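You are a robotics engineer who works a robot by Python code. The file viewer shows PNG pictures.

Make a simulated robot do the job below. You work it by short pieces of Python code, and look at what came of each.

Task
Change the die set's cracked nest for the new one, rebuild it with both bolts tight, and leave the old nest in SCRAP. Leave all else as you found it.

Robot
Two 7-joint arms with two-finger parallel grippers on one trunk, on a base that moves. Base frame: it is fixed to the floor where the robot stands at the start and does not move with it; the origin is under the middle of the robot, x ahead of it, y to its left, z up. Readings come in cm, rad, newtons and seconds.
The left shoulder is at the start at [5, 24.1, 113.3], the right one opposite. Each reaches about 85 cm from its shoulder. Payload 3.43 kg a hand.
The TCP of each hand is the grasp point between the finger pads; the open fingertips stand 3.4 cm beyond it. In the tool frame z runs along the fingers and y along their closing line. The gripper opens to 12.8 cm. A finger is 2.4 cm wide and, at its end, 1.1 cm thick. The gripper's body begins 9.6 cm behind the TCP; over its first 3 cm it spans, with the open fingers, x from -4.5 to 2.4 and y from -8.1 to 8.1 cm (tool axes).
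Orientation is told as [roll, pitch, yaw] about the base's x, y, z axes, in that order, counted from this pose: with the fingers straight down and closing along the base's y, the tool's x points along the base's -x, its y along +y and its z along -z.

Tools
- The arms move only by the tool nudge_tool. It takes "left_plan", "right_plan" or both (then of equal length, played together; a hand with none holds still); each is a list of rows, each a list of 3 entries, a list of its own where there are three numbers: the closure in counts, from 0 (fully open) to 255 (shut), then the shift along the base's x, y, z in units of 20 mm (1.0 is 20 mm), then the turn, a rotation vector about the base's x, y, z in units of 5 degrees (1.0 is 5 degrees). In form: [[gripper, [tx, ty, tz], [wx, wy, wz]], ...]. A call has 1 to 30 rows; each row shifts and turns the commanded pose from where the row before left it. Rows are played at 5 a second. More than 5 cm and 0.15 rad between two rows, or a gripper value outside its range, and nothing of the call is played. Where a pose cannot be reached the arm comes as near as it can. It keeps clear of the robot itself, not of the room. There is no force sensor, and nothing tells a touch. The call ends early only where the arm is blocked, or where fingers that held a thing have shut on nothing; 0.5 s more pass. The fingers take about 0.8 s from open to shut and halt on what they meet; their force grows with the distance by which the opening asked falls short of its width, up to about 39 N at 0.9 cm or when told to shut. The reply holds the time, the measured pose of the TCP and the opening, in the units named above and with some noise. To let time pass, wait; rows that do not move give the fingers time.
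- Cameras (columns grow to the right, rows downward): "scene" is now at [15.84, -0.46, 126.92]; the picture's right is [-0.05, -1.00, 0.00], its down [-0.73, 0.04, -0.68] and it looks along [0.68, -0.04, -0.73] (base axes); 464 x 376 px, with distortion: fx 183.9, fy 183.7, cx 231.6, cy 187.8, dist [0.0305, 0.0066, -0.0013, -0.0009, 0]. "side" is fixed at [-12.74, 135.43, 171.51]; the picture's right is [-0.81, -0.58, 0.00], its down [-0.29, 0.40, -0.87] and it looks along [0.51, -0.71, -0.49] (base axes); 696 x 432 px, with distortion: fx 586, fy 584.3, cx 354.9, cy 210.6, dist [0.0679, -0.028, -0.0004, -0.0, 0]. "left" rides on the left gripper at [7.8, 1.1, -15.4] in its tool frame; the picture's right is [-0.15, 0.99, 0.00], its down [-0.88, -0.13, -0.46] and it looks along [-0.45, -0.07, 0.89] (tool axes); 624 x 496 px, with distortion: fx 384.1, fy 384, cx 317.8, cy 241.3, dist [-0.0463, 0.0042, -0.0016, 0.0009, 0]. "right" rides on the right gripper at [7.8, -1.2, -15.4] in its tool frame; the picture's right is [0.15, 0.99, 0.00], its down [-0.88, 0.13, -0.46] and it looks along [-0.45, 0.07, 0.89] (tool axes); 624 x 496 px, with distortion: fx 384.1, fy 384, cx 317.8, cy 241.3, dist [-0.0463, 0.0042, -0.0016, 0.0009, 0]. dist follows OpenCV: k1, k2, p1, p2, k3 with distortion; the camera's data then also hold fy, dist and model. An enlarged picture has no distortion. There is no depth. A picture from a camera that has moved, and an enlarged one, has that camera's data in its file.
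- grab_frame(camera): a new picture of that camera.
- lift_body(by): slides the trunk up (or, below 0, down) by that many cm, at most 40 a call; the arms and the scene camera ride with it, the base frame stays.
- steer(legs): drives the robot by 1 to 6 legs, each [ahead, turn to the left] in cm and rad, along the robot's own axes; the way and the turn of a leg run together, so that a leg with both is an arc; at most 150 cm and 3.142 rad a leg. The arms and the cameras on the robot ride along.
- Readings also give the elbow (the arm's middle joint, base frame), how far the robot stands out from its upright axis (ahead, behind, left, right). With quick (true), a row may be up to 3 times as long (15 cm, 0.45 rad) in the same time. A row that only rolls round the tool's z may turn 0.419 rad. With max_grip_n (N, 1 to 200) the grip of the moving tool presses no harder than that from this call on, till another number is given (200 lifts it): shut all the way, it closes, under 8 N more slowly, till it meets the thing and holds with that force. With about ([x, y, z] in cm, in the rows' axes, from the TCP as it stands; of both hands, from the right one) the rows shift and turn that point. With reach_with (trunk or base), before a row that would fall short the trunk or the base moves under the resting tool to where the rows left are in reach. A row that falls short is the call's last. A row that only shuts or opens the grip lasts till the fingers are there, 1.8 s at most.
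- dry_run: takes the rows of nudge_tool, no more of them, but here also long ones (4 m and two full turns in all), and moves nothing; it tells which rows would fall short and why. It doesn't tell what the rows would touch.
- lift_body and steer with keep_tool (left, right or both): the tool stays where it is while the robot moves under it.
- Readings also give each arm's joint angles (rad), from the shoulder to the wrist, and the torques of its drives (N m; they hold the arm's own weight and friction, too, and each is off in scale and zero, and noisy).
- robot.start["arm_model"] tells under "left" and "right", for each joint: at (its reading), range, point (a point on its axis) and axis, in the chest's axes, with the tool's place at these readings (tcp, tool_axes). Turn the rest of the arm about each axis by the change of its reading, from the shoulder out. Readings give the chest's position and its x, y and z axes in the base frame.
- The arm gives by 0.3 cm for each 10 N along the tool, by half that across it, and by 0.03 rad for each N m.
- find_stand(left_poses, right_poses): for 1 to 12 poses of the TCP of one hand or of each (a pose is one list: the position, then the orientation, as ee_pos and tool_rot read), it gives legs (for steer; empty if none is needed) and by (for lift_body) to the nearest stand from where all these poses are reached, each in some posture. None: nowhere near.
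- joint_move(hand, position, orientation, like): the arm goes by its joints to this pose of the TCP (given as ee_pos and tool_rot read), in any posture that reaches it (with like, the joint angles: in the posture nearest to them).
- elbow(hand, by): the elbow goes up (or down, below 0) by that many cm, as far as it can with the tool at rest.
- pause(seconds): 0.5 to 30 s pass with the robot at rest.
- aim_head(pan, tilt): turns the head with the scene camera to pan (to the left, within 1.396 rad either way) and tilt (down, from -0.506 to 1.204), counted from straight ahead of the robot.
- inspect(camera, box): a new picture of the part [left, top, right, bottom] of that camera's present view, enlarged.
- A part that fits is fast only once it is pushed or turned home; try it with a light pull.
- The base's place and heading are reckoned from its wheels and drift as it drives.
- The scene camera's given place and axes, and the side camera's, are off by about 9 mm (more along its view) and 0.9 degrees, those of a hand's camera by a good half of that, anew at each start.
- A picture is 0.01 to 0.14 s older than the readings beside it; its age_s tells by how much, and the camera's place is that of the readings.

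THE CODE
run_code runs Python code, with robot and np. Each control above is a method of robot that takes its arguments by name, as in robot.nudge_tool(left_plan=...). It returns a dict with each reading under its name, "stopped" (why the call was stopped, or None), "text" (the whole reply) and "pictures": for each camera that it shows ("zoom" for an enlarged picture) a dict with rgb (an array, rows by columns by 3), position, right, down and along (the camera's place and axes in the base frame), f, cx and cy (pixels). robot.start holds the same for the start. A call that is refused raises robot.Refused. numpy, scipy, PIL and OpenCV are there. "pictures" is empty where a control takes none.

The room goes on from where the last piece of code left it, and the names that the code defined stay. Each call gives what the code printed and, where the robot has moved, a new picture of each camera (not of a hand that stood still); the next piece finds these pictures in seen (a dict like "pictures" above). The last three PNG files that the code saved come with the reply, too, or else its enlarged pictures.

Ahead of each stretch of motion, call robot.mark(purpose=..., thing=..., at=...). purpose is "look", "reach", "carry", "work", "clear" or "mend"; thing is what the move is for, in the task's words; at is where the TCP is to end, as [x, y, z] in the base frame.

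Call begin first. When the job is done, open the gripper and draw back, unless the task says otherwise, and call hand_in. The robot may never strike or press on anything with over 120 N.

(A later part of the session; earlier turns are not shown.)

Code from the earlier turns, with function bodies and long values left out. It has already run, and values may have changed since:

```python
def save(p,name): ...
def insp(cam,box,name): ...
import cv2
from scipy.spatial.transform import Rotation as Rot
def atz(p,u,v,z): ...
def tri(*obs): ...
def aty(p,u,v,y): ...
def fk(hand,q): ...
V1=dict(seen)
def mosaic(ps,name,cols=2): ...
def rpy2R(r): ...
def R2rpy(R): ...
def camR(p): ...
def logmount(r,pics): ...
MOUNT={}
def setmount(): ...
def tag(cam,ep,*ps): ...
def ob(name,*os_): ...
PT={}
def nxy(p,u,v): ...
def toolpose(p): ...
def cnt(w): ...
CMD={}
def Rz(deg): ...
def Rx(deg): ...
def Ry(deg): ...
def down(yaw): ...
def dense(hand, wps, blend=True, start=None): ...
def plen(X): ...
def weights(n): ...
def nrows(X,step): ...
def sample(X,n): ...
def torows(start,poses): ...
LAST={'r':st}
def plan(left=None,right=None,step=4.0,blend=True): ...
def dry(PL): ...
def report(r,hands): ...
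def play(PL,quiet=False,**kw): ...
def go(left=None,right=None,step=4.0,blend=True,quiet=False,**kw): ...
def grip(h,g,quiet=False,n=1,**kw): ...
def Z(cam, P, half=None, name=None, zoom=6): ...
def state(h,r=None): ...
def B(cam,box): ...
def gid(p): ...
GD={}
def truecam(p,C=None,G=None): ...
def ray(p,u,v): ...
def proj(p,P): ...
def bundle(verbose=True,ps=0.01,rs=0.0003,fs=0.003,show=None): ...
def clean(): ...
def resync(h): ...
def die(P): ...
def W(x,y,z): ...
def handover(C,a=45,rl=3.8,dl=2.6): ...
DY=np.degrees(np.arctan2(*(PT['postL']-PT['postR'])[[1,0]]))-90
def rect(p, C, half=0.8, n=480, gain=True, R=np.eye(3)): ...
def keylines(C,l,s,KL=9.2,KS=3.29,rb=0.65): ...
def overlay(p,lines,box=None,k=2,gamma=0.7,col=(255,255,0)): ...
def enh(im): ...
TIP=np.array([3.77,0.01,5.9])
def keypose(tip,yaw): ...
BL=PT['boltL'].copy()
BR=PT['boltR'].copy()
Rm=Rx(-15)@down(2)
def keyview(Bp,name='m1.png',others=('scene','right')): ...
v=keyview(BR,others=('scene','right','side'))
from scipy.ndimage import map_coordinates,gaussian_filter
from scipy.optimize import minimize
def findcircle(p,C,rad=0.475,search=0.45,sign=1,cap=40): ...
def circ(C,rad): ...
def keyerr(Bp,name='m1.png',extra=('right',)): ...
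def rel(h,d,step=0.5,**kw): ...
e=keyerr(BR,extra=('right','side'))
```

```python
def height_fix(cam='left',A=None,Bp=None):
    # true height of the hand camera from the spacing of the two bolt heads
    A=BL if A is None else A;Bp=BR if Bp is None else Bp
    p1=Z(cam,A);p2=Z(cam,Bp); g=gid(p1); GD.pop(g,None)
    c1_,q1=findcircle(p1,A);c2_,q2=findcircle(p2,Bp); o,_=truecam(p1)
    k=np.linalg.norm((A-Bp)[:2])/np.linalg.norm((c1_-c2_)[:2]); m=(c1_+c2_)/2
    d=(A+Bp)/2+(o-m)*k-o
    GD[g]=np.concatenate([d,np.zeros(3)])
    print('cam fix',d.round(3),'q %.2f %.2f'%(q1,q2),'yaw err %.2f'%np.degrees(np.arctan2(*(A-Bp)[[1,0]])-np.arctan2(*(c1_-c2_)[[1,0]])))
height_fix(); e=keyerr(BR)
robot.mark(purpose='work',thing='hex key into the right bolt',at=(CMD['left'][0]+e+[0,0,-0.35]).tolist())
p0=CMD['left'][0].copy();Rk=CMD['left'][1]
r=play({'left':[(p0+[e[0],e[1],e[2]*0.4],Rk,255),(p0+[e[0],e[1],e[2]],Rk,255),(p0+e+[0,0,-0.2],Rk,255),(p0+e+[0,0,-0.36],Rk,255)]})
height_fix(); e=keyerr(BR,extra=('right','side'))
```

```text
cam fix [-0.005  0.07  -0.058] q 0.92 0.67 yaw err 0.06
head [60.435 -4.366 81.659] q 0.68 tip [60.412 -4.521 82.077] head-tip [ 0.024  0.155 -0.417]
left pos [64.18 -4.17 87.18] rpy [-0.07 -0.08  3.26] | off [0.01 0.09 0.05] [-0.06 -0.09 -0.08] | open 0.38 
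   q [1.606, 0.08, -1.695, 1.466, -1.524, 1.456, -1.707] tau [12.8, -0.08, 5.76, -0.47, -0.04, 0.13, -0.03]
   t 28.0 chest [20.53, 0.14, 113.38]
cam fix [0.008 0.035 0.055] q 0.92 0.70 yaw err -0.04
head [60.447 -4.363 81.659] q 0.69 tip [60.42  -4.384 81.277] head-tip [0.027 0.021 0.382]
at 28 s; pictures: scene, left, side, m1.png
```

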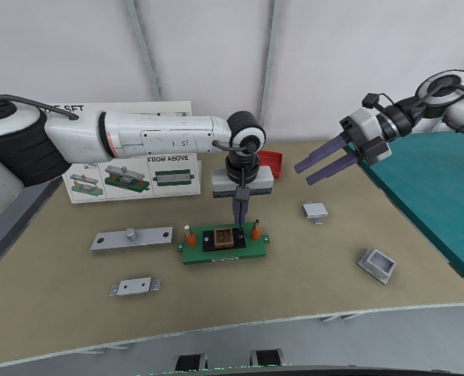

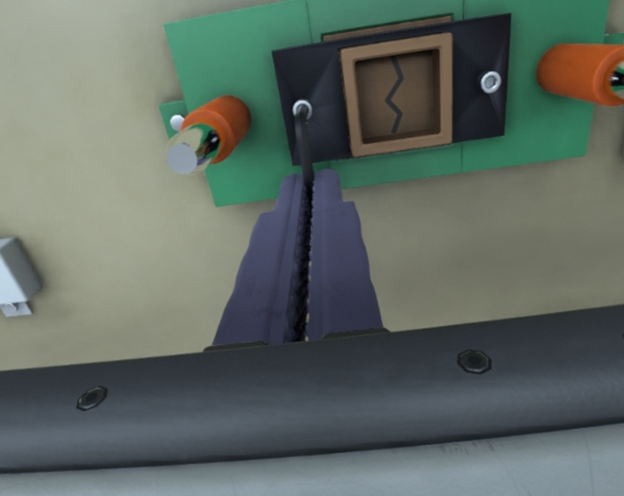

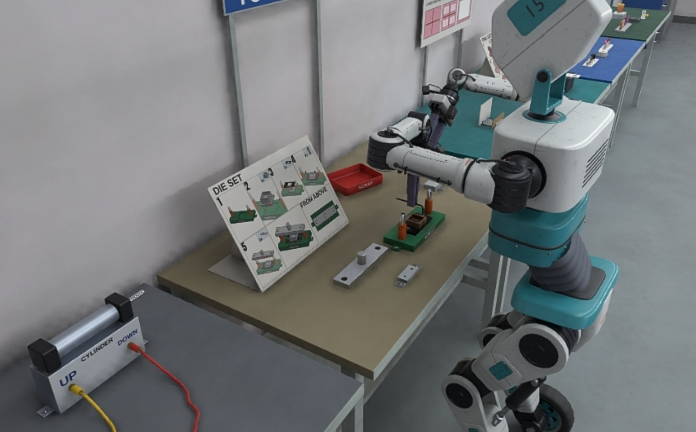

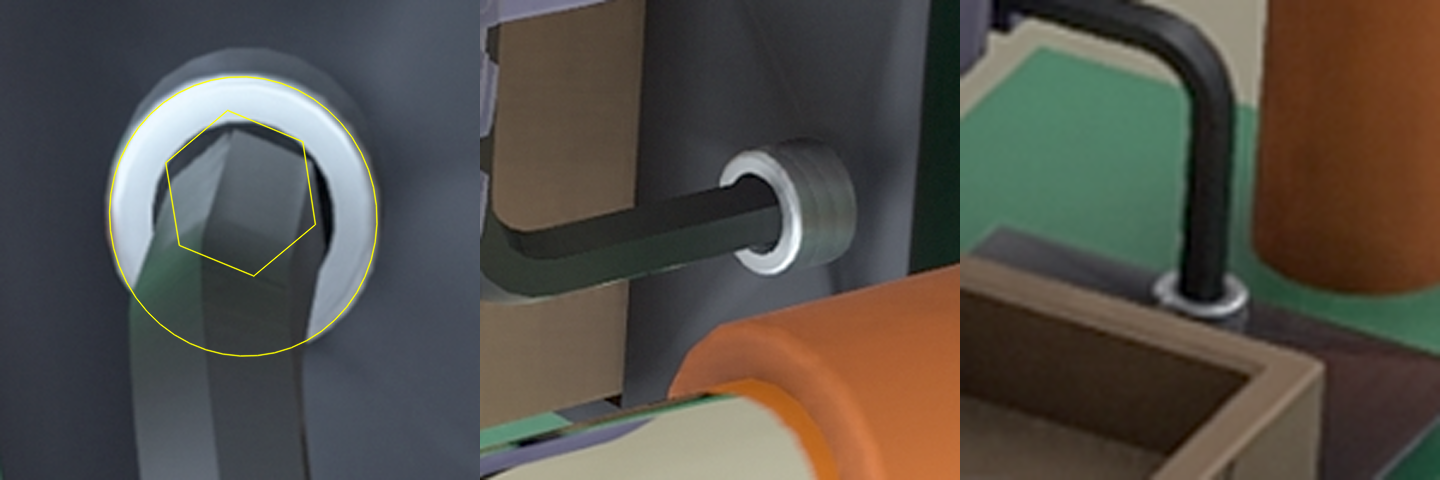

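```python
def toolfix(p):
    t,R=toolpose(p); g=gid(p)
    if g in GD:
        o0,_=truecam(p,G={}); dR=Rot.from_rotvec(GD[g][3:]).as_matrix()
        t=o0+GD[g][:3]+dR@(t-o0); R=dR@R
    return t,R
def keyerr(Bp,name='m1.png',extra=('right',)):
    p=Z('left',Bp); t,R=toolfix(p); c,q=findcircle(p,Bp); tip=t+R@TIP
    u,v=proj(p,c).astype(int); box=[max(u-100,0),max(v-90,0),u+100,v+110]
    ims=[overlay(p,keylines(tip-R[:,2]*3.29,-R[:,0],R[:,2])[0:8:7]+[circ(c,0.475)],box,2.4,0.8)]
    for cam in extra:
        z=Z(cam,Bp+[0,0,0.6]); u,v=proj(z,Bp+[0,0,0.6]).astype(int); w=100 if cam=='right' else 50
        ims.append(overlay(z,[],[max(u-w,0),max(v-w,0),u+w,v+w],240/w,0.7))
    mosaic(ims,name,3); LAST['p']=p; LAST['c']=c
    print('head',c.round(3),'q %.2f'%q,'tip',tip.round(3),'head-tip',(c-tip).round(3)); return c-tip
def turn(h,deg,pivot,dz=0,stepdeg=8,g=None,**kw):
    p0,R0_,g0=CMD[h]; c=p0+R0_@pivot; n=1
    while abs(deg)/weights(n).sum()>stepdeg: n+=1
    u=np.cumsum(weights(n))/weights(n).sum()
    return play({h:[(c+[0,0,dz*s]-Rz(deg*s)@R0_@pivot,Rz(deg*s)@R0_,g0 if g is None else g) for s in u]},**kw)
robot.mark(purpose='work',thing='loosen the right bolt with the hex key',at=keypose(BR-[0,0,0.33],DY+120)[0].tolist())
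r=turn('left',15,TIP,stepdeg=4)
height_fix(); e=keyerr(BR,extra=('right','side'))
```

```text
left pos [63.95 -3.33 87.07] rpy [-0.31 -0.06 18.42] | off [-0.03 -0.03 -0.06] [-0.27 -0.15  0.08] | open 0.37 
   q [1.609, 0.119, -1.698, 1.51, -1.527, 1.449, -1.435] tau [13.36, 0.48, 6.18, -0.12, 0.32, 0.34, 0.02]
   t 29.3 chest [20.54, 0.12, 113.37]
cam fix [0.051 0.179 0.14 ] q 0.92 0.69 yaw err -0.02
head [60.446 -4.361 81.659] q 0.70 tip [60.433 -4.356 81.311] head-tip [ 0.013 -0.005  0.349]
at 29 s; pictures: scene, left, side, m1.png
```

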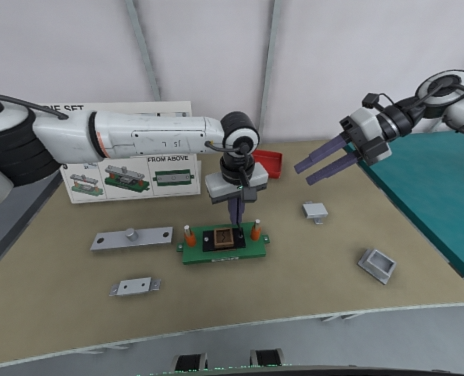

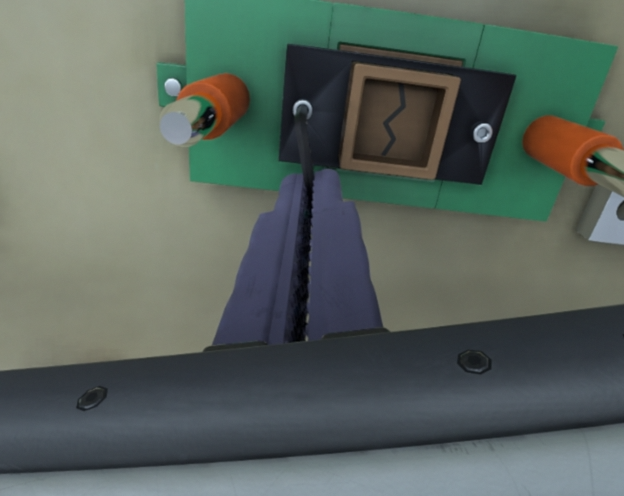

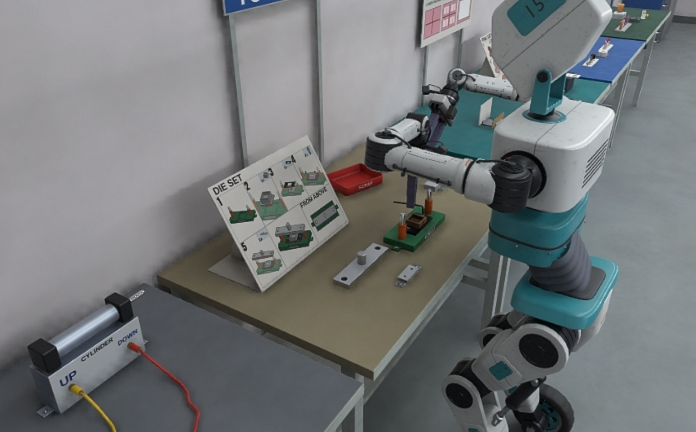

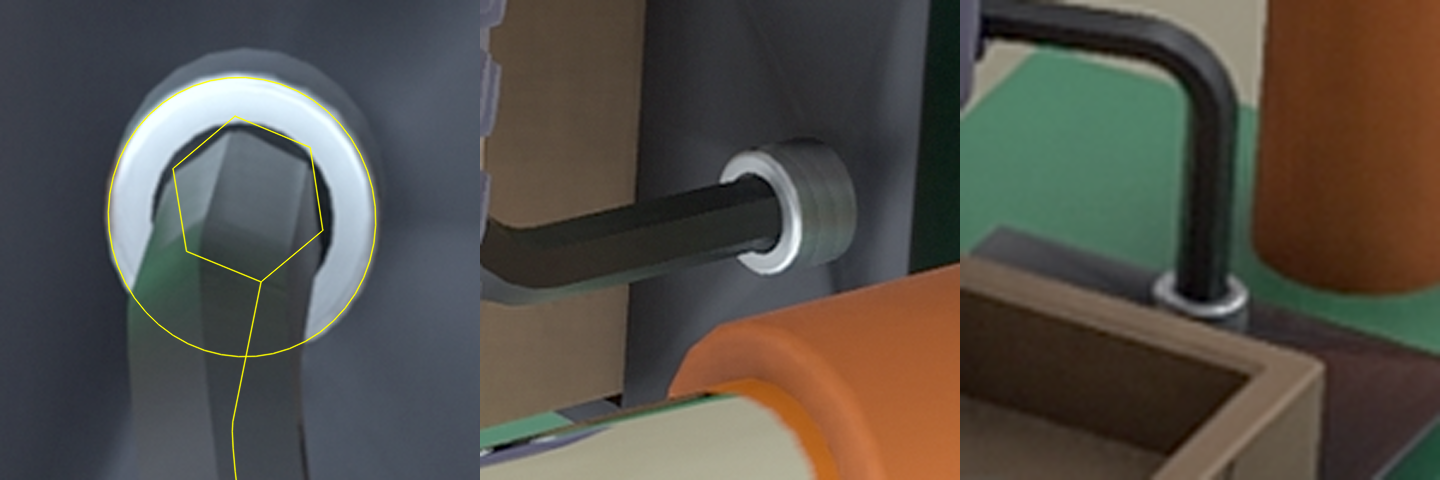

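```python
r=turn('left',45,TIP,dz=0.012)
e=keyerr(BR,extra=('right','side'))
print(r['text'])
```

```text
left pos [62.17 -1.   87.22] rpy [ 0.07 -0.12 63.38] | off [0.07 0.11 0.07] [0.14 0.01 0.04] | open 0.38 
   q [1.641, 0.192, -1.728, 1.641, -1.51, 1.426, -0.597] tau [12.48, 0.04, 5.28, 0.4, 0.52, 0.28, -0.02]
   t 31.2 chest [20.54, 0.13, 113.28]
head [60.516 -4.383 81.659] q 0.71 tip [60.473 -4.352 81.307] head-tip [ 0.043 -0.031  0.352]
t: 31.2
left_ee_pos: [62.16, -0.96, 87.16]
left_tool_rot: [0.002, -0.001, 1.106]
left_opening: 0.38
left_joint angles: [1.641, 0.192, -1.728, 1.641, -1.51, 1.426, -0.597]
left_joint torques: [12.48, 0.04, 5.28, 0.4, 0.52, 0.28, -0.02]
left_elbow: [56.31, 28.24, 115.17]
right_ee_pos: [70.06, -23.0, 96.97]
right_tool_rot: [-0.786, -0.002, 3.139]
right_opening: 5.06
right_joint angles: [1.309, 1.056, -1.189, 1.513, -0.991, 1.384, 0.41]
right_joint torques: [12.74, 1.85, 5.32, 0.46, 0.93, -0.4, 0.03]
right_elbow: [42.17, -50.26, 109.92]
left joints allow a turn about the tool's z of: [2.269, -3.665]
trunk travel left (down, up): [-30.4, 9.7]
robot x, y, heading: [20.23, -0.15, 0.002]
stands out: [59.5, 28.0, 33.6, 56.7]
chest position: [20.54, 0.13, 113.28]
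chest axes: [[1.0, 0.0016, 0.0], [-0.0016, 1.0, 0.0], [0.0, 0.0, 1.0]]
head pan, tilt: [-0.052, 0.819]
at 31 s; pictures: scene, left, side, m1.png
```

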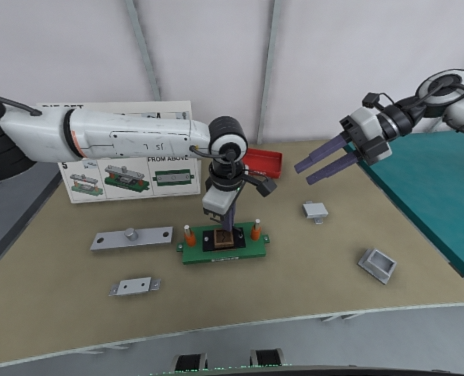

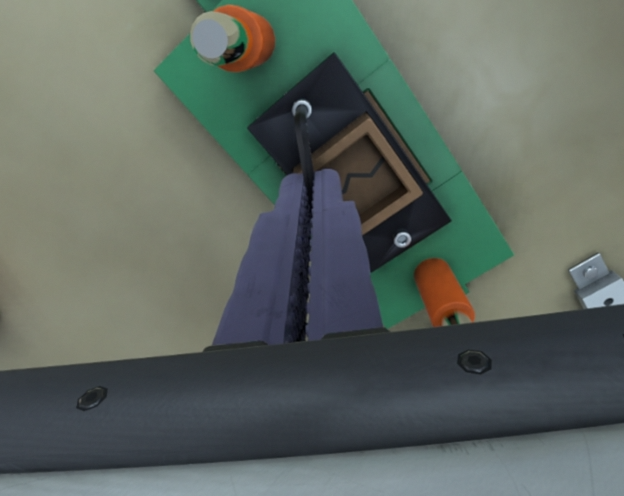

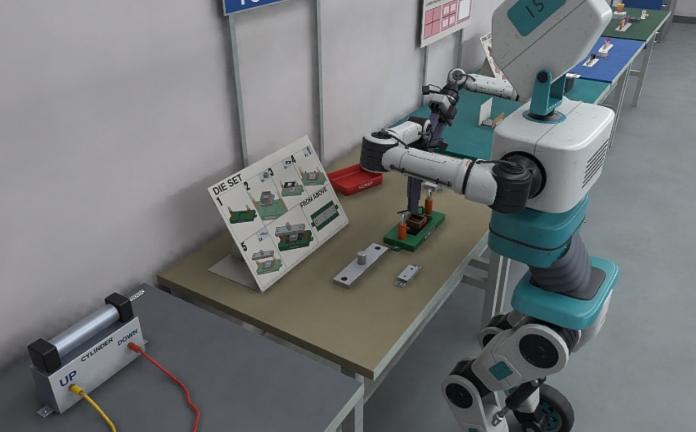

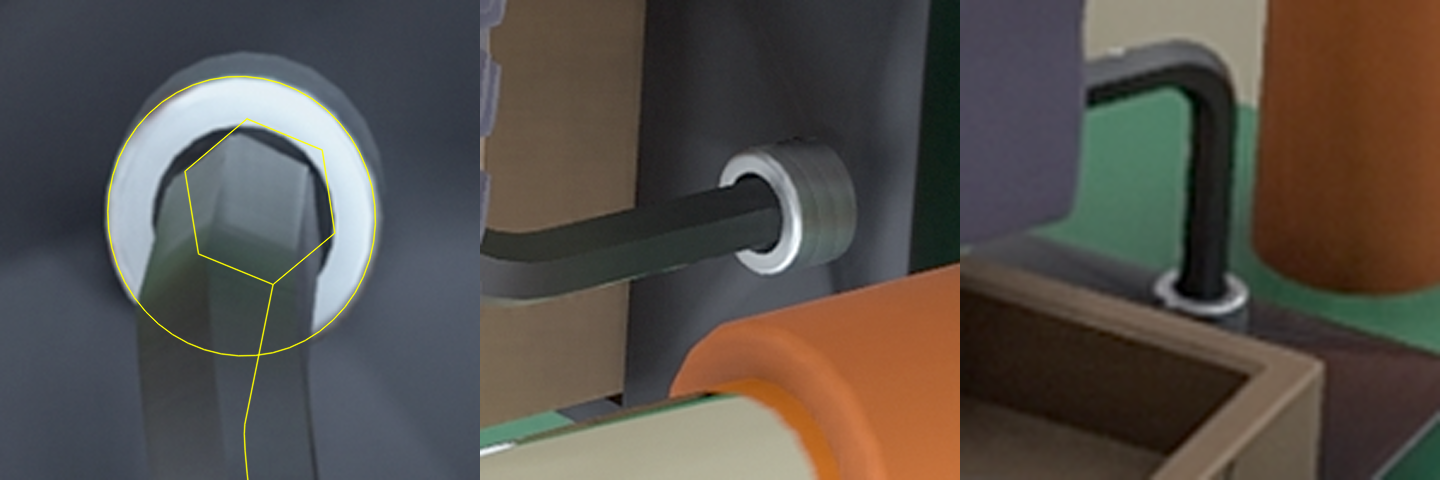

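```python
r=turn('left',120,TIP,dz=0.035)
e=keyerr(BR,extra=('right','side'))
w1=Z('right',BR+[0,0,0.8]); w0=v['right']
print(w0['cx'],w0['cy'],w1['cx'],w1['cy'],w0['position'],w1['position'])
mosaic([overlay(w0,[],[290,170,450,290],4),overlay(w1,[],[290,170,450,290],4)],'m2.png')
```

```text
left pos [56.65 -4.48 87.23] rpy [  -0.2     0.21 -176.74] | off [0.02 0.2  0.06] [ 0.21 -0.2  -0.08] | open 0.38 
   q [1.693, 0.089, -1.759, 1.744, -1.485, 1.375, 1.689] tau [11.14, -0.05, 5.27, 0.58, 0.88, -0.04, 0.05]
   t 34.9 chest [20.57, 0.03, 113.06]
head [60.449 -4.273 81.659] q 0.72 tip [60.437 -4.252 81.349] head-tip [ 0.012 -0.022  0.31 ]
557.2 381.9 557.2 381.9 [ 77.8  -33.1  108.73] [ 77.79 -33.1  108.73]
at 35 s; pictures: scene, left, side, m1.png, m2.png
```

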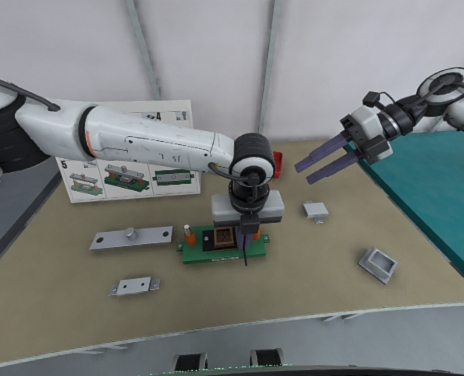

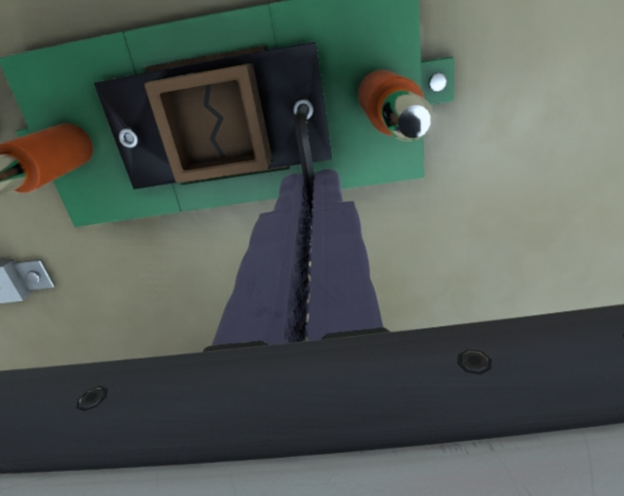

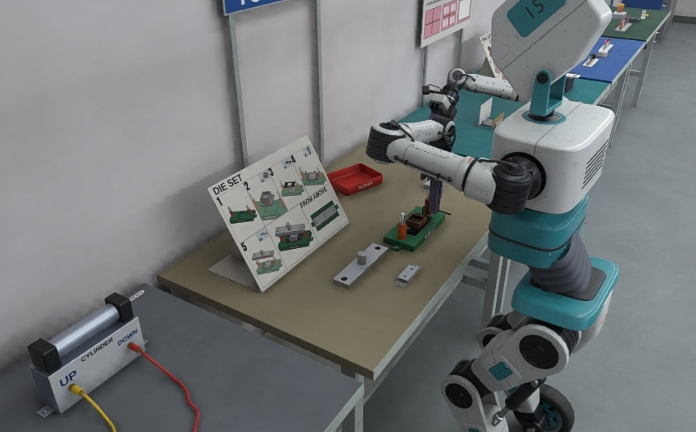

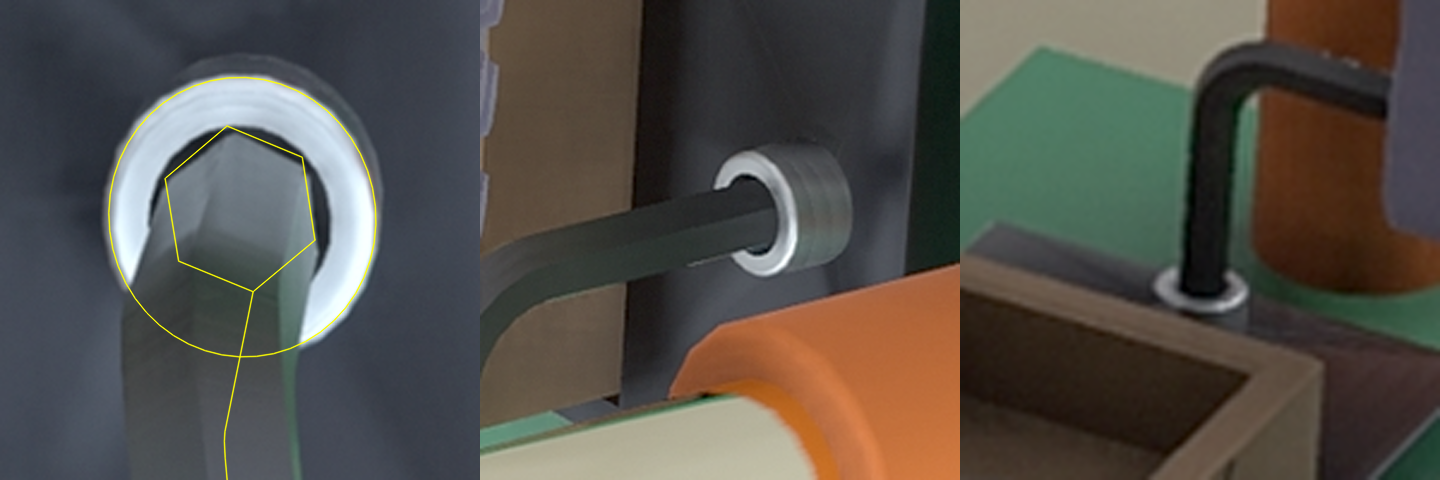

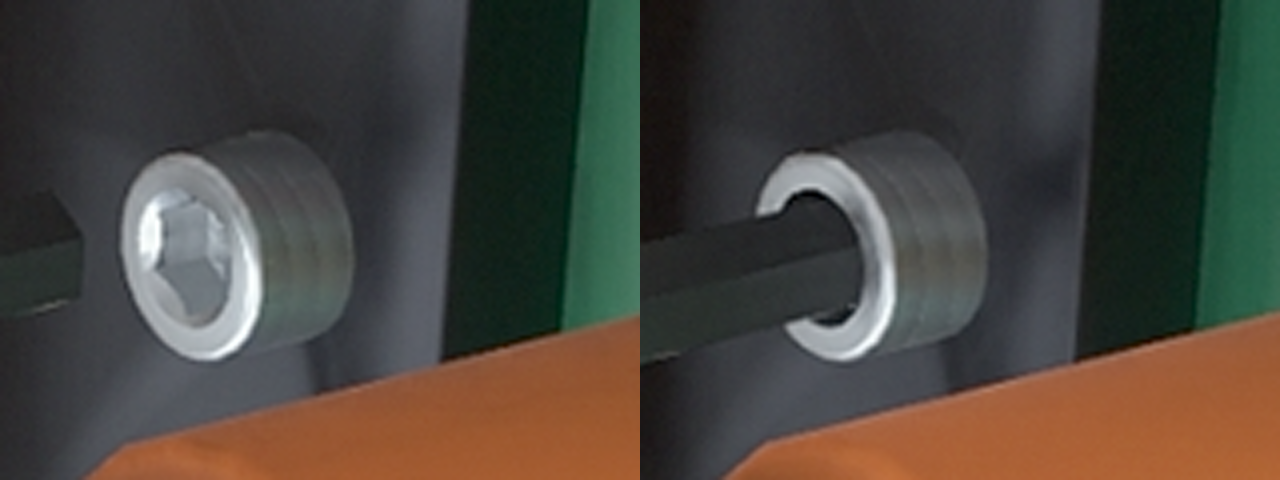

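```python
robot.mark(purpose='carry',thing='hex key to the left bolt',at=keypose(BL,DY+180)[0].tolist())
p0=CMD['left'][0].copy(); print('cmd tip',p0+CMD['left'][1]@TIP-BR)
OFFK=np.array([-0.03,-0.1,0])
r=go(left=[(p0+[0,0,3.0],None),keypose(BL+OFFK+[0,0,2.8],DY+180),keypose(BL+OFFK+[0,0,0.45],DY+180)],step=1.6,blend=1.0)
height_fix(Bp=BR+[0,0,0.05]); e=keyerr(BL,extra=('side',))
```

```text
cmd tip [-0.0449 -0.1079 -0.3804]
left pos [56.08  4.79 88.02] rpy [  -0.09   -0.18 -176.92] | off [-0.01  0.1   0.01] [ 0.08  0.18 -0.26] | open 0.38 
   q [1.714, 0.398, -1.766, 2.005, -1.504, 1.389, 1.637] tau [12.22, 0.9, 6.15, -0.14, -0.12, 0.01, 0.04]
   t 37.6 chest [20.57, 0.03, 113.06]
cam fix [-0.09  -0.013 -0.037] q 0.70 0.92 yaw err -0.10
head [59.879  5.005 81.659] q 0.71 tip [59.736  4.981 82.068] head-tip [ 0.143  0.024 -0.409]
at 38 s; pictures: scene, left, side, m1.png
```

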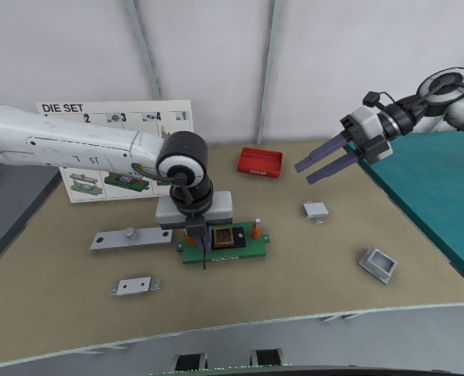

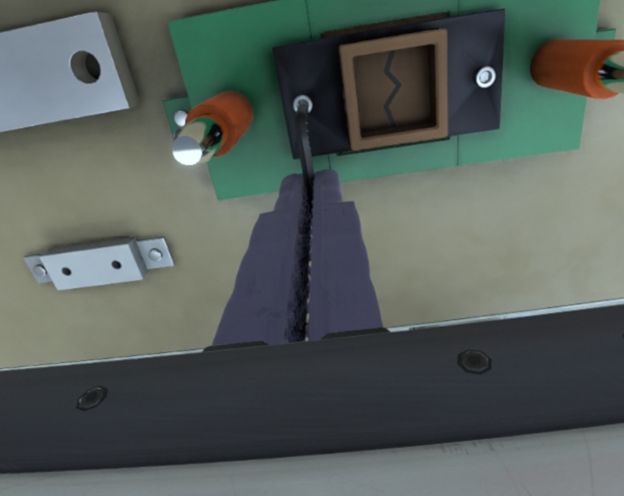

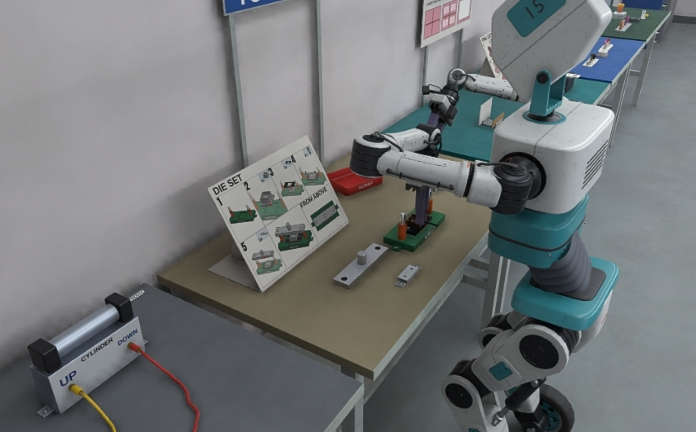

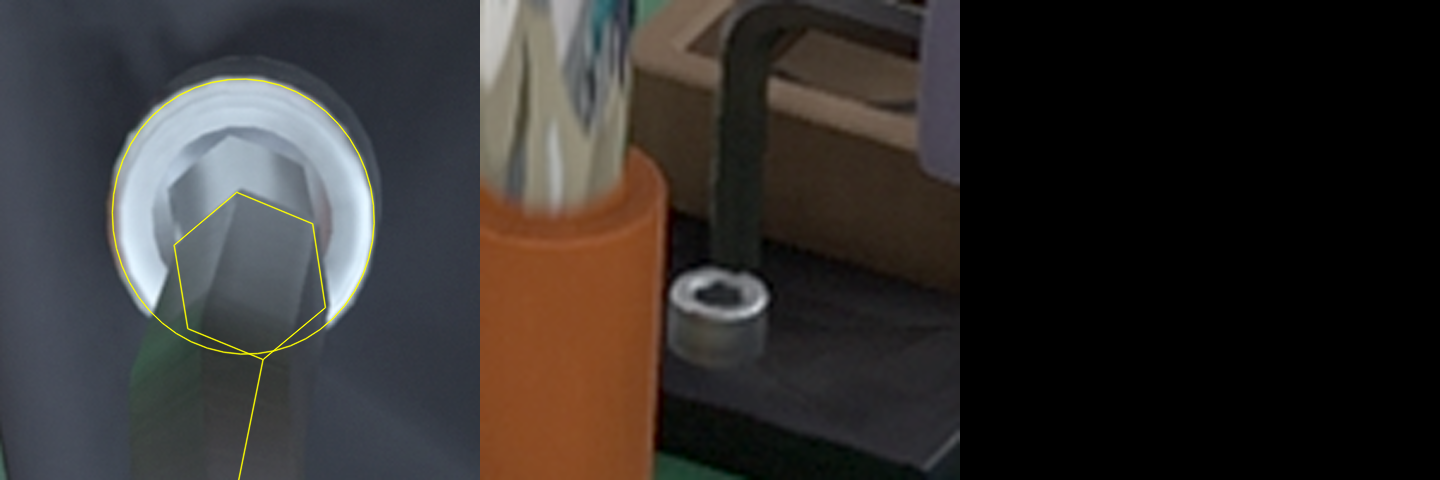

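```python
n1=Z('left',(PT['hole1']+PT['hole2'])/2,zoom=5);n2=Z('left',PT['postL']+[0,-1,-3],zoom=2.4);n3=Z('left',BR+[0,0,0],zoom=2.4)
def insert(e,depth=0.35,h='left'):
    p0=CMD[h][0].copy();Rk=CMD[h][1];g=CMD[h][2]
    return play({h:[(p0+[e[0],e[1],e[2]*0.3],Rk,g),(p0+[e[0],e[1],e[2]*0.9],Rk,g),(p0+e+[0,0,-depth*0.5],Rk,g),(p0+e+[0,0,-depth],Rk,g)]})
robot.mark(purpose='work',thing='hex key into the left bolt',at=(CMD['left'][0]+e+[0,0,-0.35]).tolist())
r=insert(e)
height_fix(Bp=BR+[0,0,0.05]); e=keyerr(BL,extra=('side',))
mosaic([n1,n2,n3],'m2.png')
```

```text
left pos [56.14  4.85 87.23] rpy [  -0.11   -0.13 -177.03] | off [-0.1   0.13 -0.02] [ 0.1   0.13 -0.37] | open 0.38 
   q [1.7, 0.396, -1.778, 1.998, -1.522, 1.379, 1.637] tau [12.34, 0.6, 6.26, 0.12, -0.09, 0.0, 0.04]
   t 38.7 chest [20.58, 0.03, 113.05]
cam fix [-0.    -0.036 -0.018] q 0.70 0.92 yaw err 0.06
head [59.894  5.007 81.659] q 0.71 tip [59.887  5.012 81.303] head-tip [ 0.007 -0.005  0.356]
at 39 s; pictures: scene, left, side, m1.png, m2.png
```

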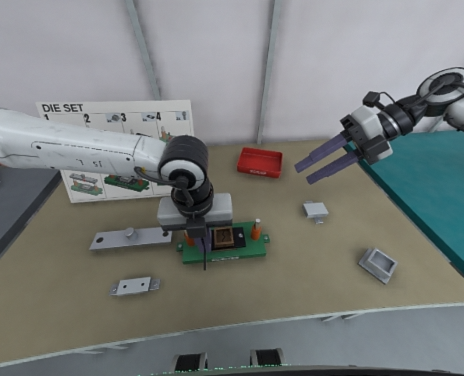

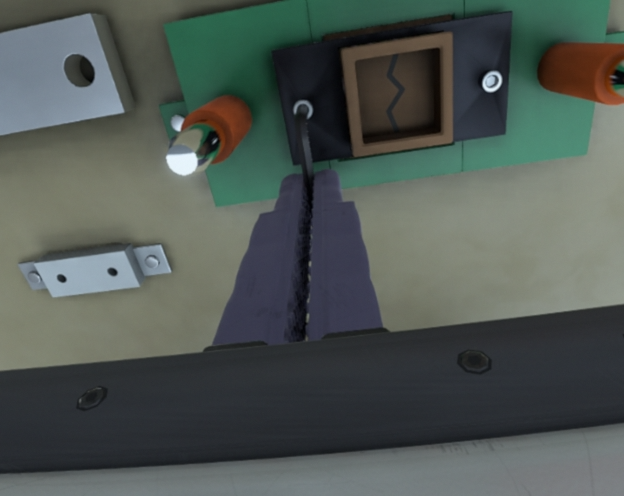

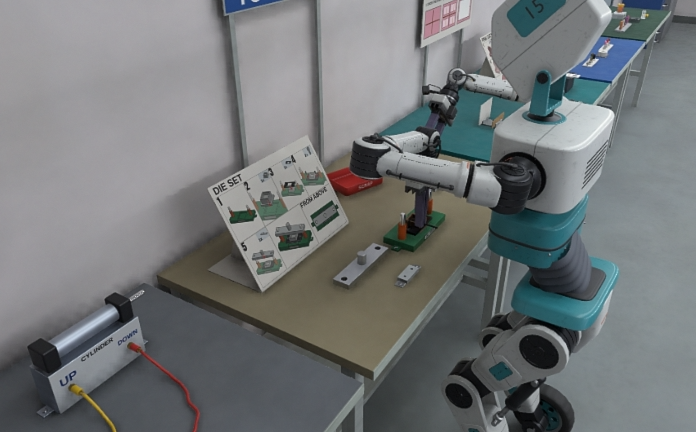

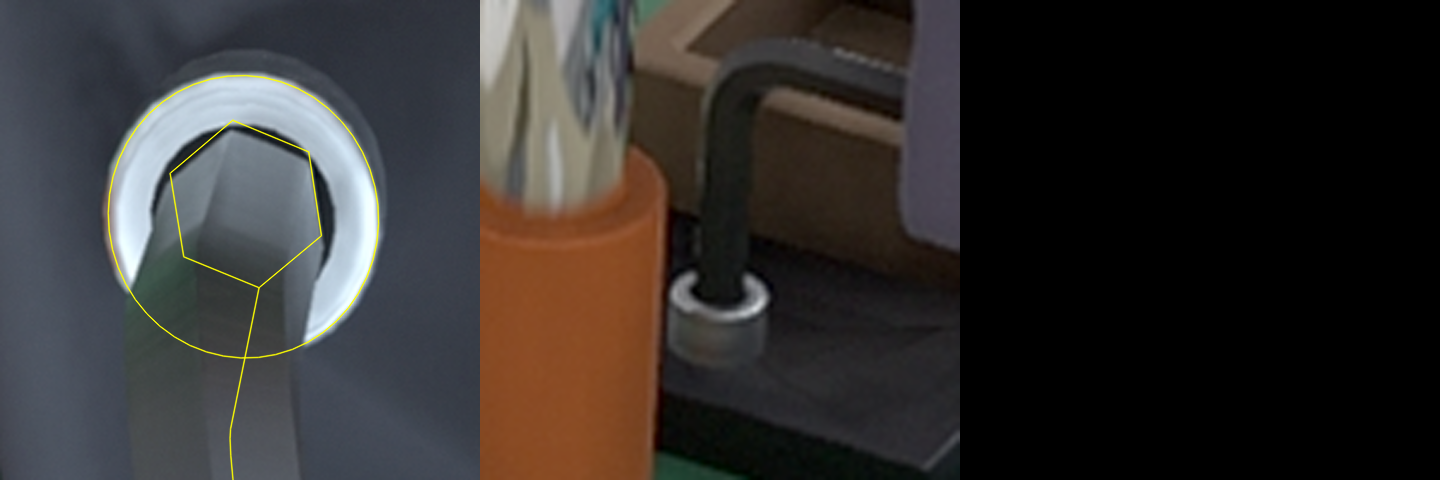

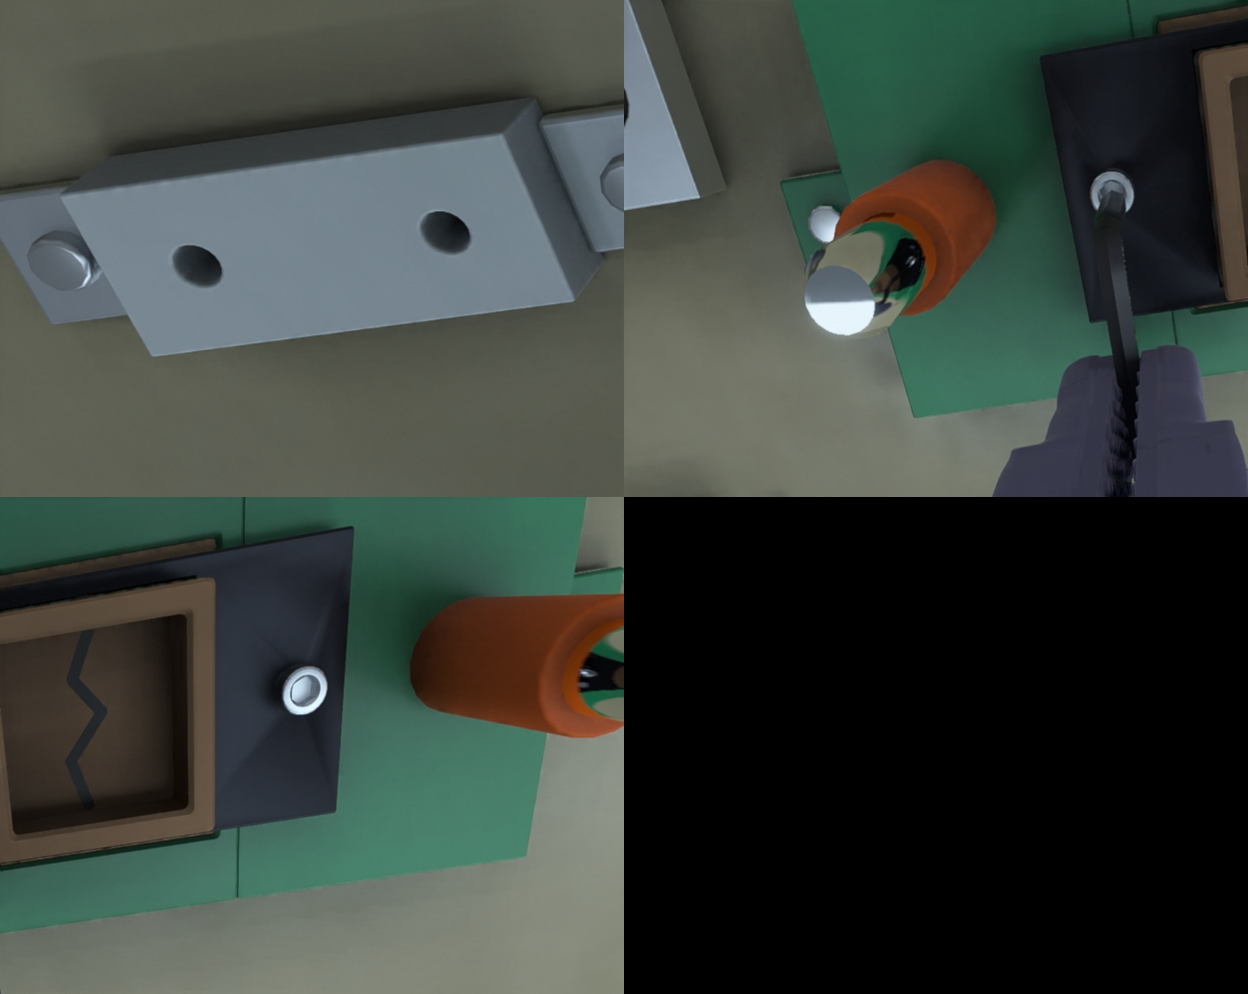

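```python
ob('hole1',(n1,445,232));ob('hole2',(n1,198,266));ob('hc1',(n1,503,133));ob('hc2',(n1,62,196))
ob('postL',(n2,215.5,301));ob('boltL',(n2,488,192));ob('bFLt',(n2,290,418));ob('bFRt',(n3,527,359));ob('cBL',(n2,416,58));ob('cFL',(n2,465,323));ob('qFR',(n2,75,198))
robot.mark(purpose='work',thing='loosen the left bolt with the hex key',at=keypose(BL-[0,0,0.33],DY+255)[0].tolist())
for k in range(2):
    r=turn('left',6,TIP)
r=turn('left',63,TIP,dz=0.02)
e=keyerr(BL,extra=('side',))
```

```text
left pos [56.25  4.46 87.27] rpy [  -0.11   -0.4  -170.91] | off [-0.03  0.13  0.02] [ 0.04  0.42 -0.26] | open 0.37 
   q [1.698, 0.386, -1.775, 1.986, -1.517, 1.379, 1.74] tau [12.27, 1.44, 6.11, -0.97, -0.42, 0.17, 0.05]
   t 39.3 chest [20.55, 0.01, 113.06]
left pos [56.3   3.98 87.24] rpy [  -0.06   -0.17 -164.76] | off [-0.06  0.04 -0.01] [ 0.01  0.18 -0.1 ] | open 0.37 
   q [1.698, 0.37, -1.787, 1.976, -1.524, 1.367, 1.854] tau [13.83, 0.54, 6.17, -1.2, -0.87, 0.13, 0.04]
   t 40.1 chest [20.58, 0.04, 113.34]
left pos [59.12  1.26 87.32] rpy [   0.13   -0.06 -101.71] | off [-0.11  0.03  0.05] [-0.08 -0.11 -0.05] | open 0.38 
   q [1.714, 0.271, -1.799, 1.817, -1.485, 1.351, 2.887] tau [14.04, 0.49, 6.04, -1.04, -0.55, 0.12, 0.0]
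   t 42.5 chest [20.56, 0.18, 113.15]
head [59.837  4.949 81.659] q 0.70 tip [59.912  4.945 81.411] head-tip [-0.075  0.004  0.247]
at 42 s; pictures: scene, left, side, m1.png
```

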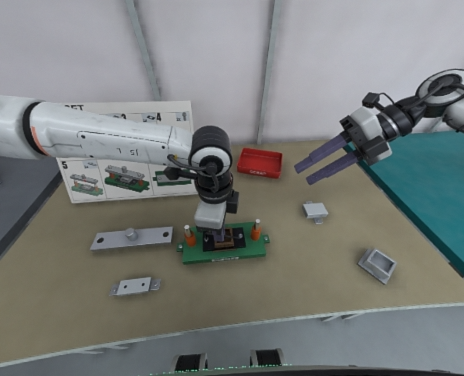

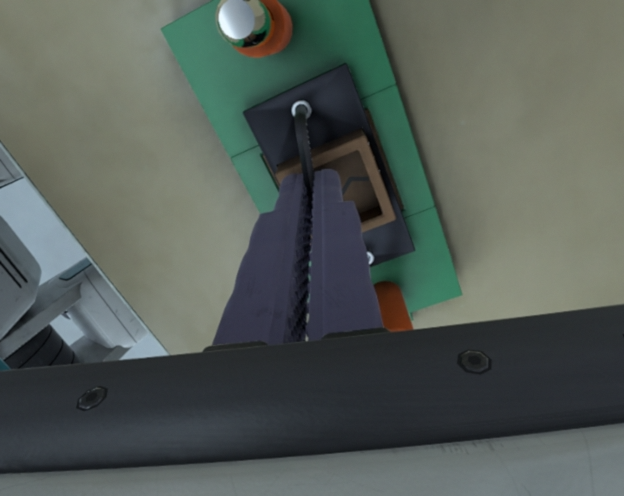

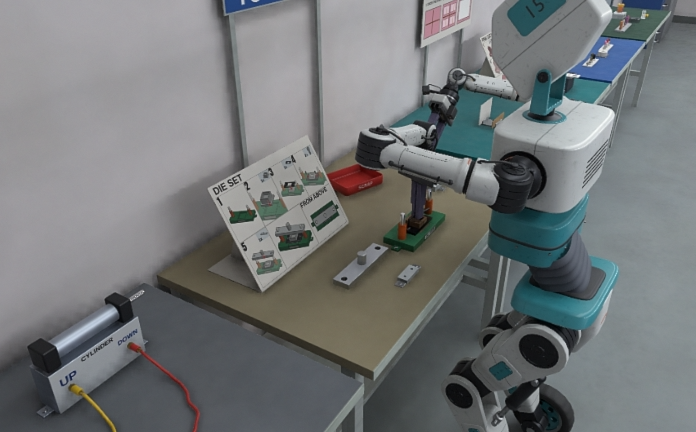

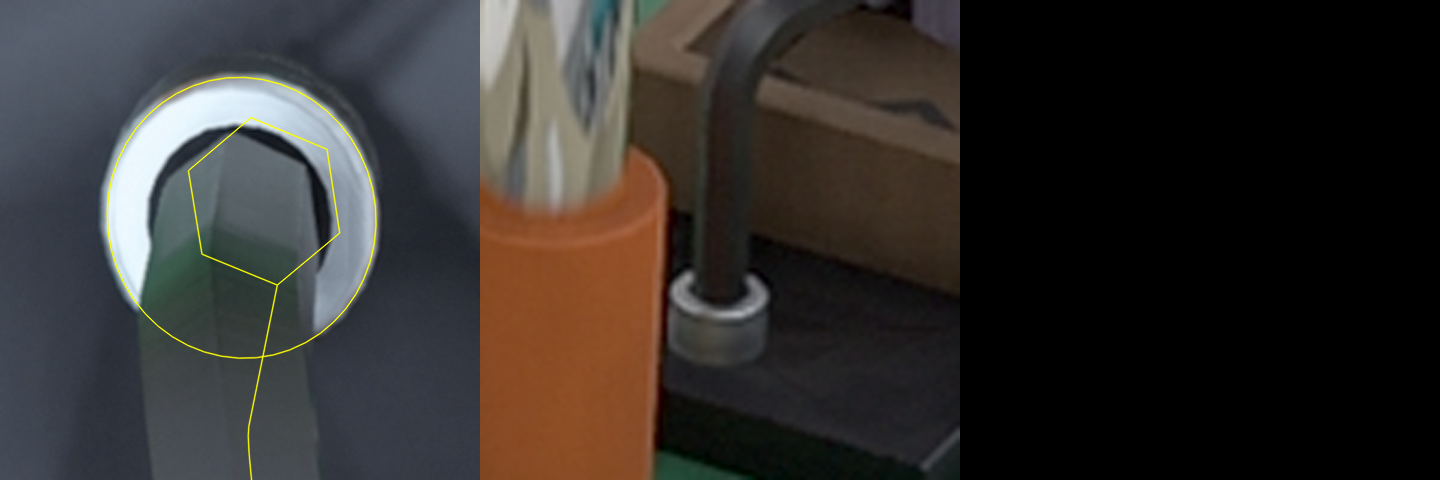

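```python
bundle(True,0.07,0.0015,0.001,show=['boltL','boltR','postL','postR','hole1','hole2','cFL','bFLt','bFLb'])
CEN=(PT['postL']+PT['postR'])/2; DY=np.degrees(np.arctan2(*(PT['postL']-PT['postR'])[[1,0]]))-90
BL=PT['boltL'].copy();BR=PT['boltR'].copy()
def fakecam(h,t,R):
    p={k:v for k,v in V1[h].items() if not k.startswith('_')}; Rc=R@MOUNT[h][1]
    p.update(position=np.array(t)+R@MOUNT[h][0],right=Rc[:,0],down=Rc[:,1],along=Rc[:,2]); return p
poly=np.array([(283,175),(340,170),(382,330),(624,305),(624,496),(0,496),(0,368),(215,345)],np.float32)
best=[]
for x in (64,67,70):
  for y in (30,33):
    for yaw in (180,200,220,240,258):
      for tx in (-15,-25,-35,-45):
        for ty in (0,10,20):
          R=Ry(ty)@Rx(tx)@down(yaw);t=np.array([x,y,96.]);p=fakecam('left',t,R)
          m=min(min(-cv2.pointPolygonTest(poly,tuple(map(float,uv)),True),uv[0],624-uv[0],uv[1]) for uv in proj(p,np.array([BL,BR,PT['hole1'],PT['hole2']])))
          o,_=truecam(p);d=(o-BL)[:2];d/=np.linalg.norm(d);w=(PT['postL']-BL)[:2];cl=abs(d[0]*w[1]-d[1]*w[0])
          if m>15 and cl>1.6: best.append((round(np.degrees(Rot.from_matrix(R@down(250).T).magnitude())),x,y,yaw,tx,ty,round(m),round(cl,1)))
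print(sorted(best)[:12])
```

```text
rms 0.58 cost 78.5 negloglik 784.6
left [ 0.2933  0.6072  1.2558 -0.0065 -0.0052 -0.0033  0.0002] +- [0.0253 0.0296 0.0655 0.0013 0.0012 0.0011 0.001 ]
right [ 0.2116  0.2021  0.5232  0.0086  0.0017  0.0007 -0.0003] +- [0.0388 0.0423 0.0695 0.002  0.0018 0.0013 0.001 ]
scene [ 0.4477 -0.1408 -1.2795 -0.0021 -0.0044 -0.0079 -0.0001] +- [0.102  0.1215 0.1102 0.0023 0.0019 0.0014 0.001 ]
side [ 0.1112  0.311  -0.7258 -0.0007  0.0048  0.0023 -0.    ] +- [0.3538 0.3564 0.4516 0.0025 0.0025 0.0024 0.001 ]
odo [-0.2176  0.1668 -0.0026] +- [0.0933 0.1426 0.0023]
fing [1.1803 3.3988 0.0888] +- [0.0087 0.02   0.0172]
bFLb [54.574 10.987 78.154] [0.04 0.04 0.09]
bFLt [54.588 10.978 80.217] [0.04 0.04 0.08]
boltL [59.913  5.005 81.596] [0.04 0.03 0.09]
boltR [60.459 -4.379 81.599] [0.04 0.04 0.09]
cFL [56.927  5.935 81.016] [0.04 0.04 0.09]
hole1 [50.031 19.732 79.206] [0.04 0.05 0.09]
hole2 [49.792 23.718 79.21 ] [0.05 0.05 0.09]
postL [59.656  9.082 88.473] [0.04 0.03 0.07]
postR [60.682 -8.441 88.489] [0.04 0.04 0.08]
  out bFRt ('right', np.float64(26.43), np.float64(-15.98), np.float64(115.25)) [ 2.6 -0.8]
fing res [-0.2  0.2  0.3  0.2 -0.1 -0.4  0.1  0.9  0.1  0.6  0.3 -1.3  0.1  0.2 -0.1 -0.2 -1.4 -0.3  0.6 -0.9  0.5  0.8 -1.  -0.3]
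[(32, 67, 30, 240, -25, 20, 31, np.float64(1.8)), (32, 70, 33, 240, -25, 20, 15, np.float64(2.0)), (40, 67, 30, 240, -35, 20, 16, np.float64(1.7)), (40, 67, 33, 240, -35, 20, 23, np.float64(1.6)), (45, 67, 30, 220, -35, 10, 32, np.float64(1.8)), (45, 70, 33, 220, -35, 10, 18, np.float64(1.9)), (46, 64, 30, 220, -35, 20, 34, np.float64(1.6)), (46, 67, 30, 220, -35, 0, 18, np.float64(1.6)), (46, 67, 30, 220, -35, 20, 42, np.float64(1.9)), (46, 67, 33, 220, -35, 20, 19, np.float64(1.8)), (46, 70, 30, 220, -35, 20, 26, np.float64(2.1)), (46, 70, 33, 220, -35, 20, 27, np.float64(2.0))]
at 42 s; pictures: none, as the robot has not moved
```

```python
LPARK=(np.array([67,31,96.]),Ry(10)@Rx(-35)@down(220))
p0=CMD['left'][0].copy()
PL=plan(left=[(p0+[0,0,9.5],None),([62,12,98],Rx(-10)@down(245)),LPARK],
        right=[([67,-18,97],Rx(25)@down(-215),cnt(3.5)),([61,-6,95],down(-262),cnt(2.2)),([BR[0],BR[1],93],down(-264)),([BR[0],BR[1],86.6],down(-264),cnt(2.0))],step=4,blend=1.5)
r=dry(PL)
if 'every row' in r['text']:
    robot.mark(purpose='reach',thing='right bolt (right hand; the left clears with the hex key)',at=[BR[0],BR[1],84.65])
    r=play(PL); print([x for x in r['text'].split('\n') if 'allow' in x])
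```

```text
16 rows; every row is in reach
left pos [66.9  31.05 95.87] rpy [  21.44  -29.76 -142.47] | off [-0.1   0.05 -0.13] [0.17 0.15 0.06] | open 0.38 
   q [1.522, 1.108, -1.452, 1.395, -0.974, 1.604, 1.072] tau [12.31, 0.41, 6.28, 0.27, 0.84, 0.11, -0.05]
right pos [60.45 -4.29 86.78] rpy [ 0.05  0.12 95.86] | off [-0.01  0.09  0.18] [-0.13  0.04 -0.14] | open 2.23 
   q [1.566, 0.384, -1.665, 1.84, -1.6, 1.484, 2.927] tau [14.09, 0.06, 4.84, 0.29, -0.04, -0.06, 0.04]
   t 46.2 chest [20.49, 0.07, 113.47]
["left joints allow a turn about the tool's z of: [4.189, -1.92]", "right joints allow a turn about the tool's z of: [0.0, -5.934]"]
at 46 s; pictures: scene, right, left, side
```

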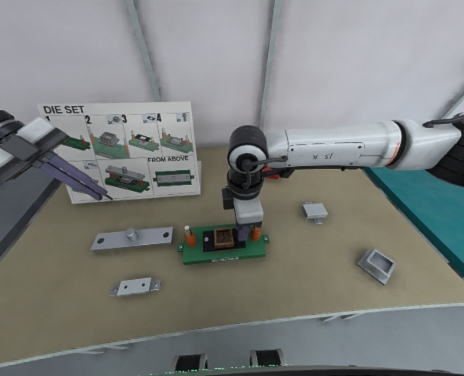

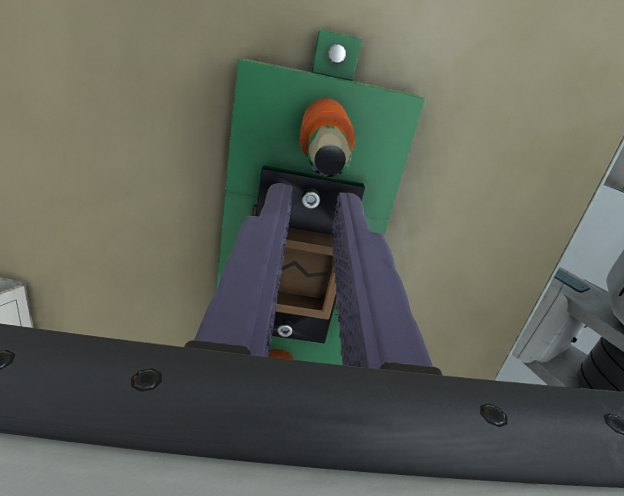

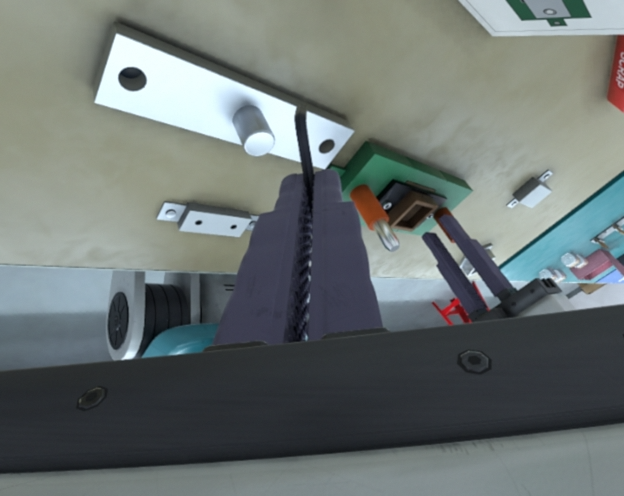

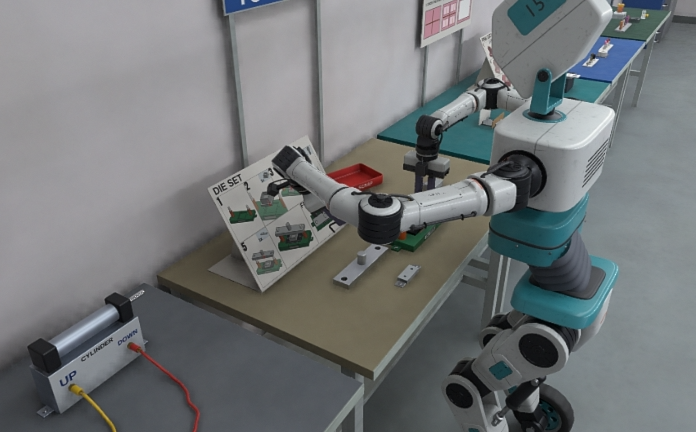

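```python
u1=Z('right',PT['tabR']+[0,1,0],zoom=3);u2=Z('right',(PT['postR']+BR)/2,zoom=6);u3=Z('right',BL);u4=Z('scene',BR+[0,0,1]);u5=Z('left',BR+[0,4,1])
mosaic([u1,u2,u3,u4,u5],'m1.png',3)
for p,n,rad in [(u1,'tabR',0.44),(u2,'postR',0.48),(u2,'boltR',0.48),(u3,'boltL',0.48)]:
    for sg in (1,-1):
        c,q=findcircle(p,PT[n],rad,0.3,sg); print(n,sg,(c-PT[n]).round(3),round(q,2),proj(p,c).round(1))
```

```text
tabR 1 [0.063 0.119 0.   ] 0.59 [320.5 165. ]
tabR -1 [0.41  0.194 0.   ] 0.02 [301.1 164.2]
postR 1 [-0.112 -0.165  0.   ] 0.21 [412.6  79.8]
postR -1 [0.175 0.122 0.   ] 0.3 [352.4 115. ]
boltR 1 [0.085 0.187 0.   ] 0.87 [250.8 359.5]
boltR -1 [0.291 0.137 0.   ] 0.09 [230.7 349.5]
boltL 1 [0.087 0.229 0.   ] 0.89 [300.8 260.7]
boltL -1 [-0.286  0.33   0.   ] 0.09 [331.2 273.8]
at 46 s; pictures: m1.png
```

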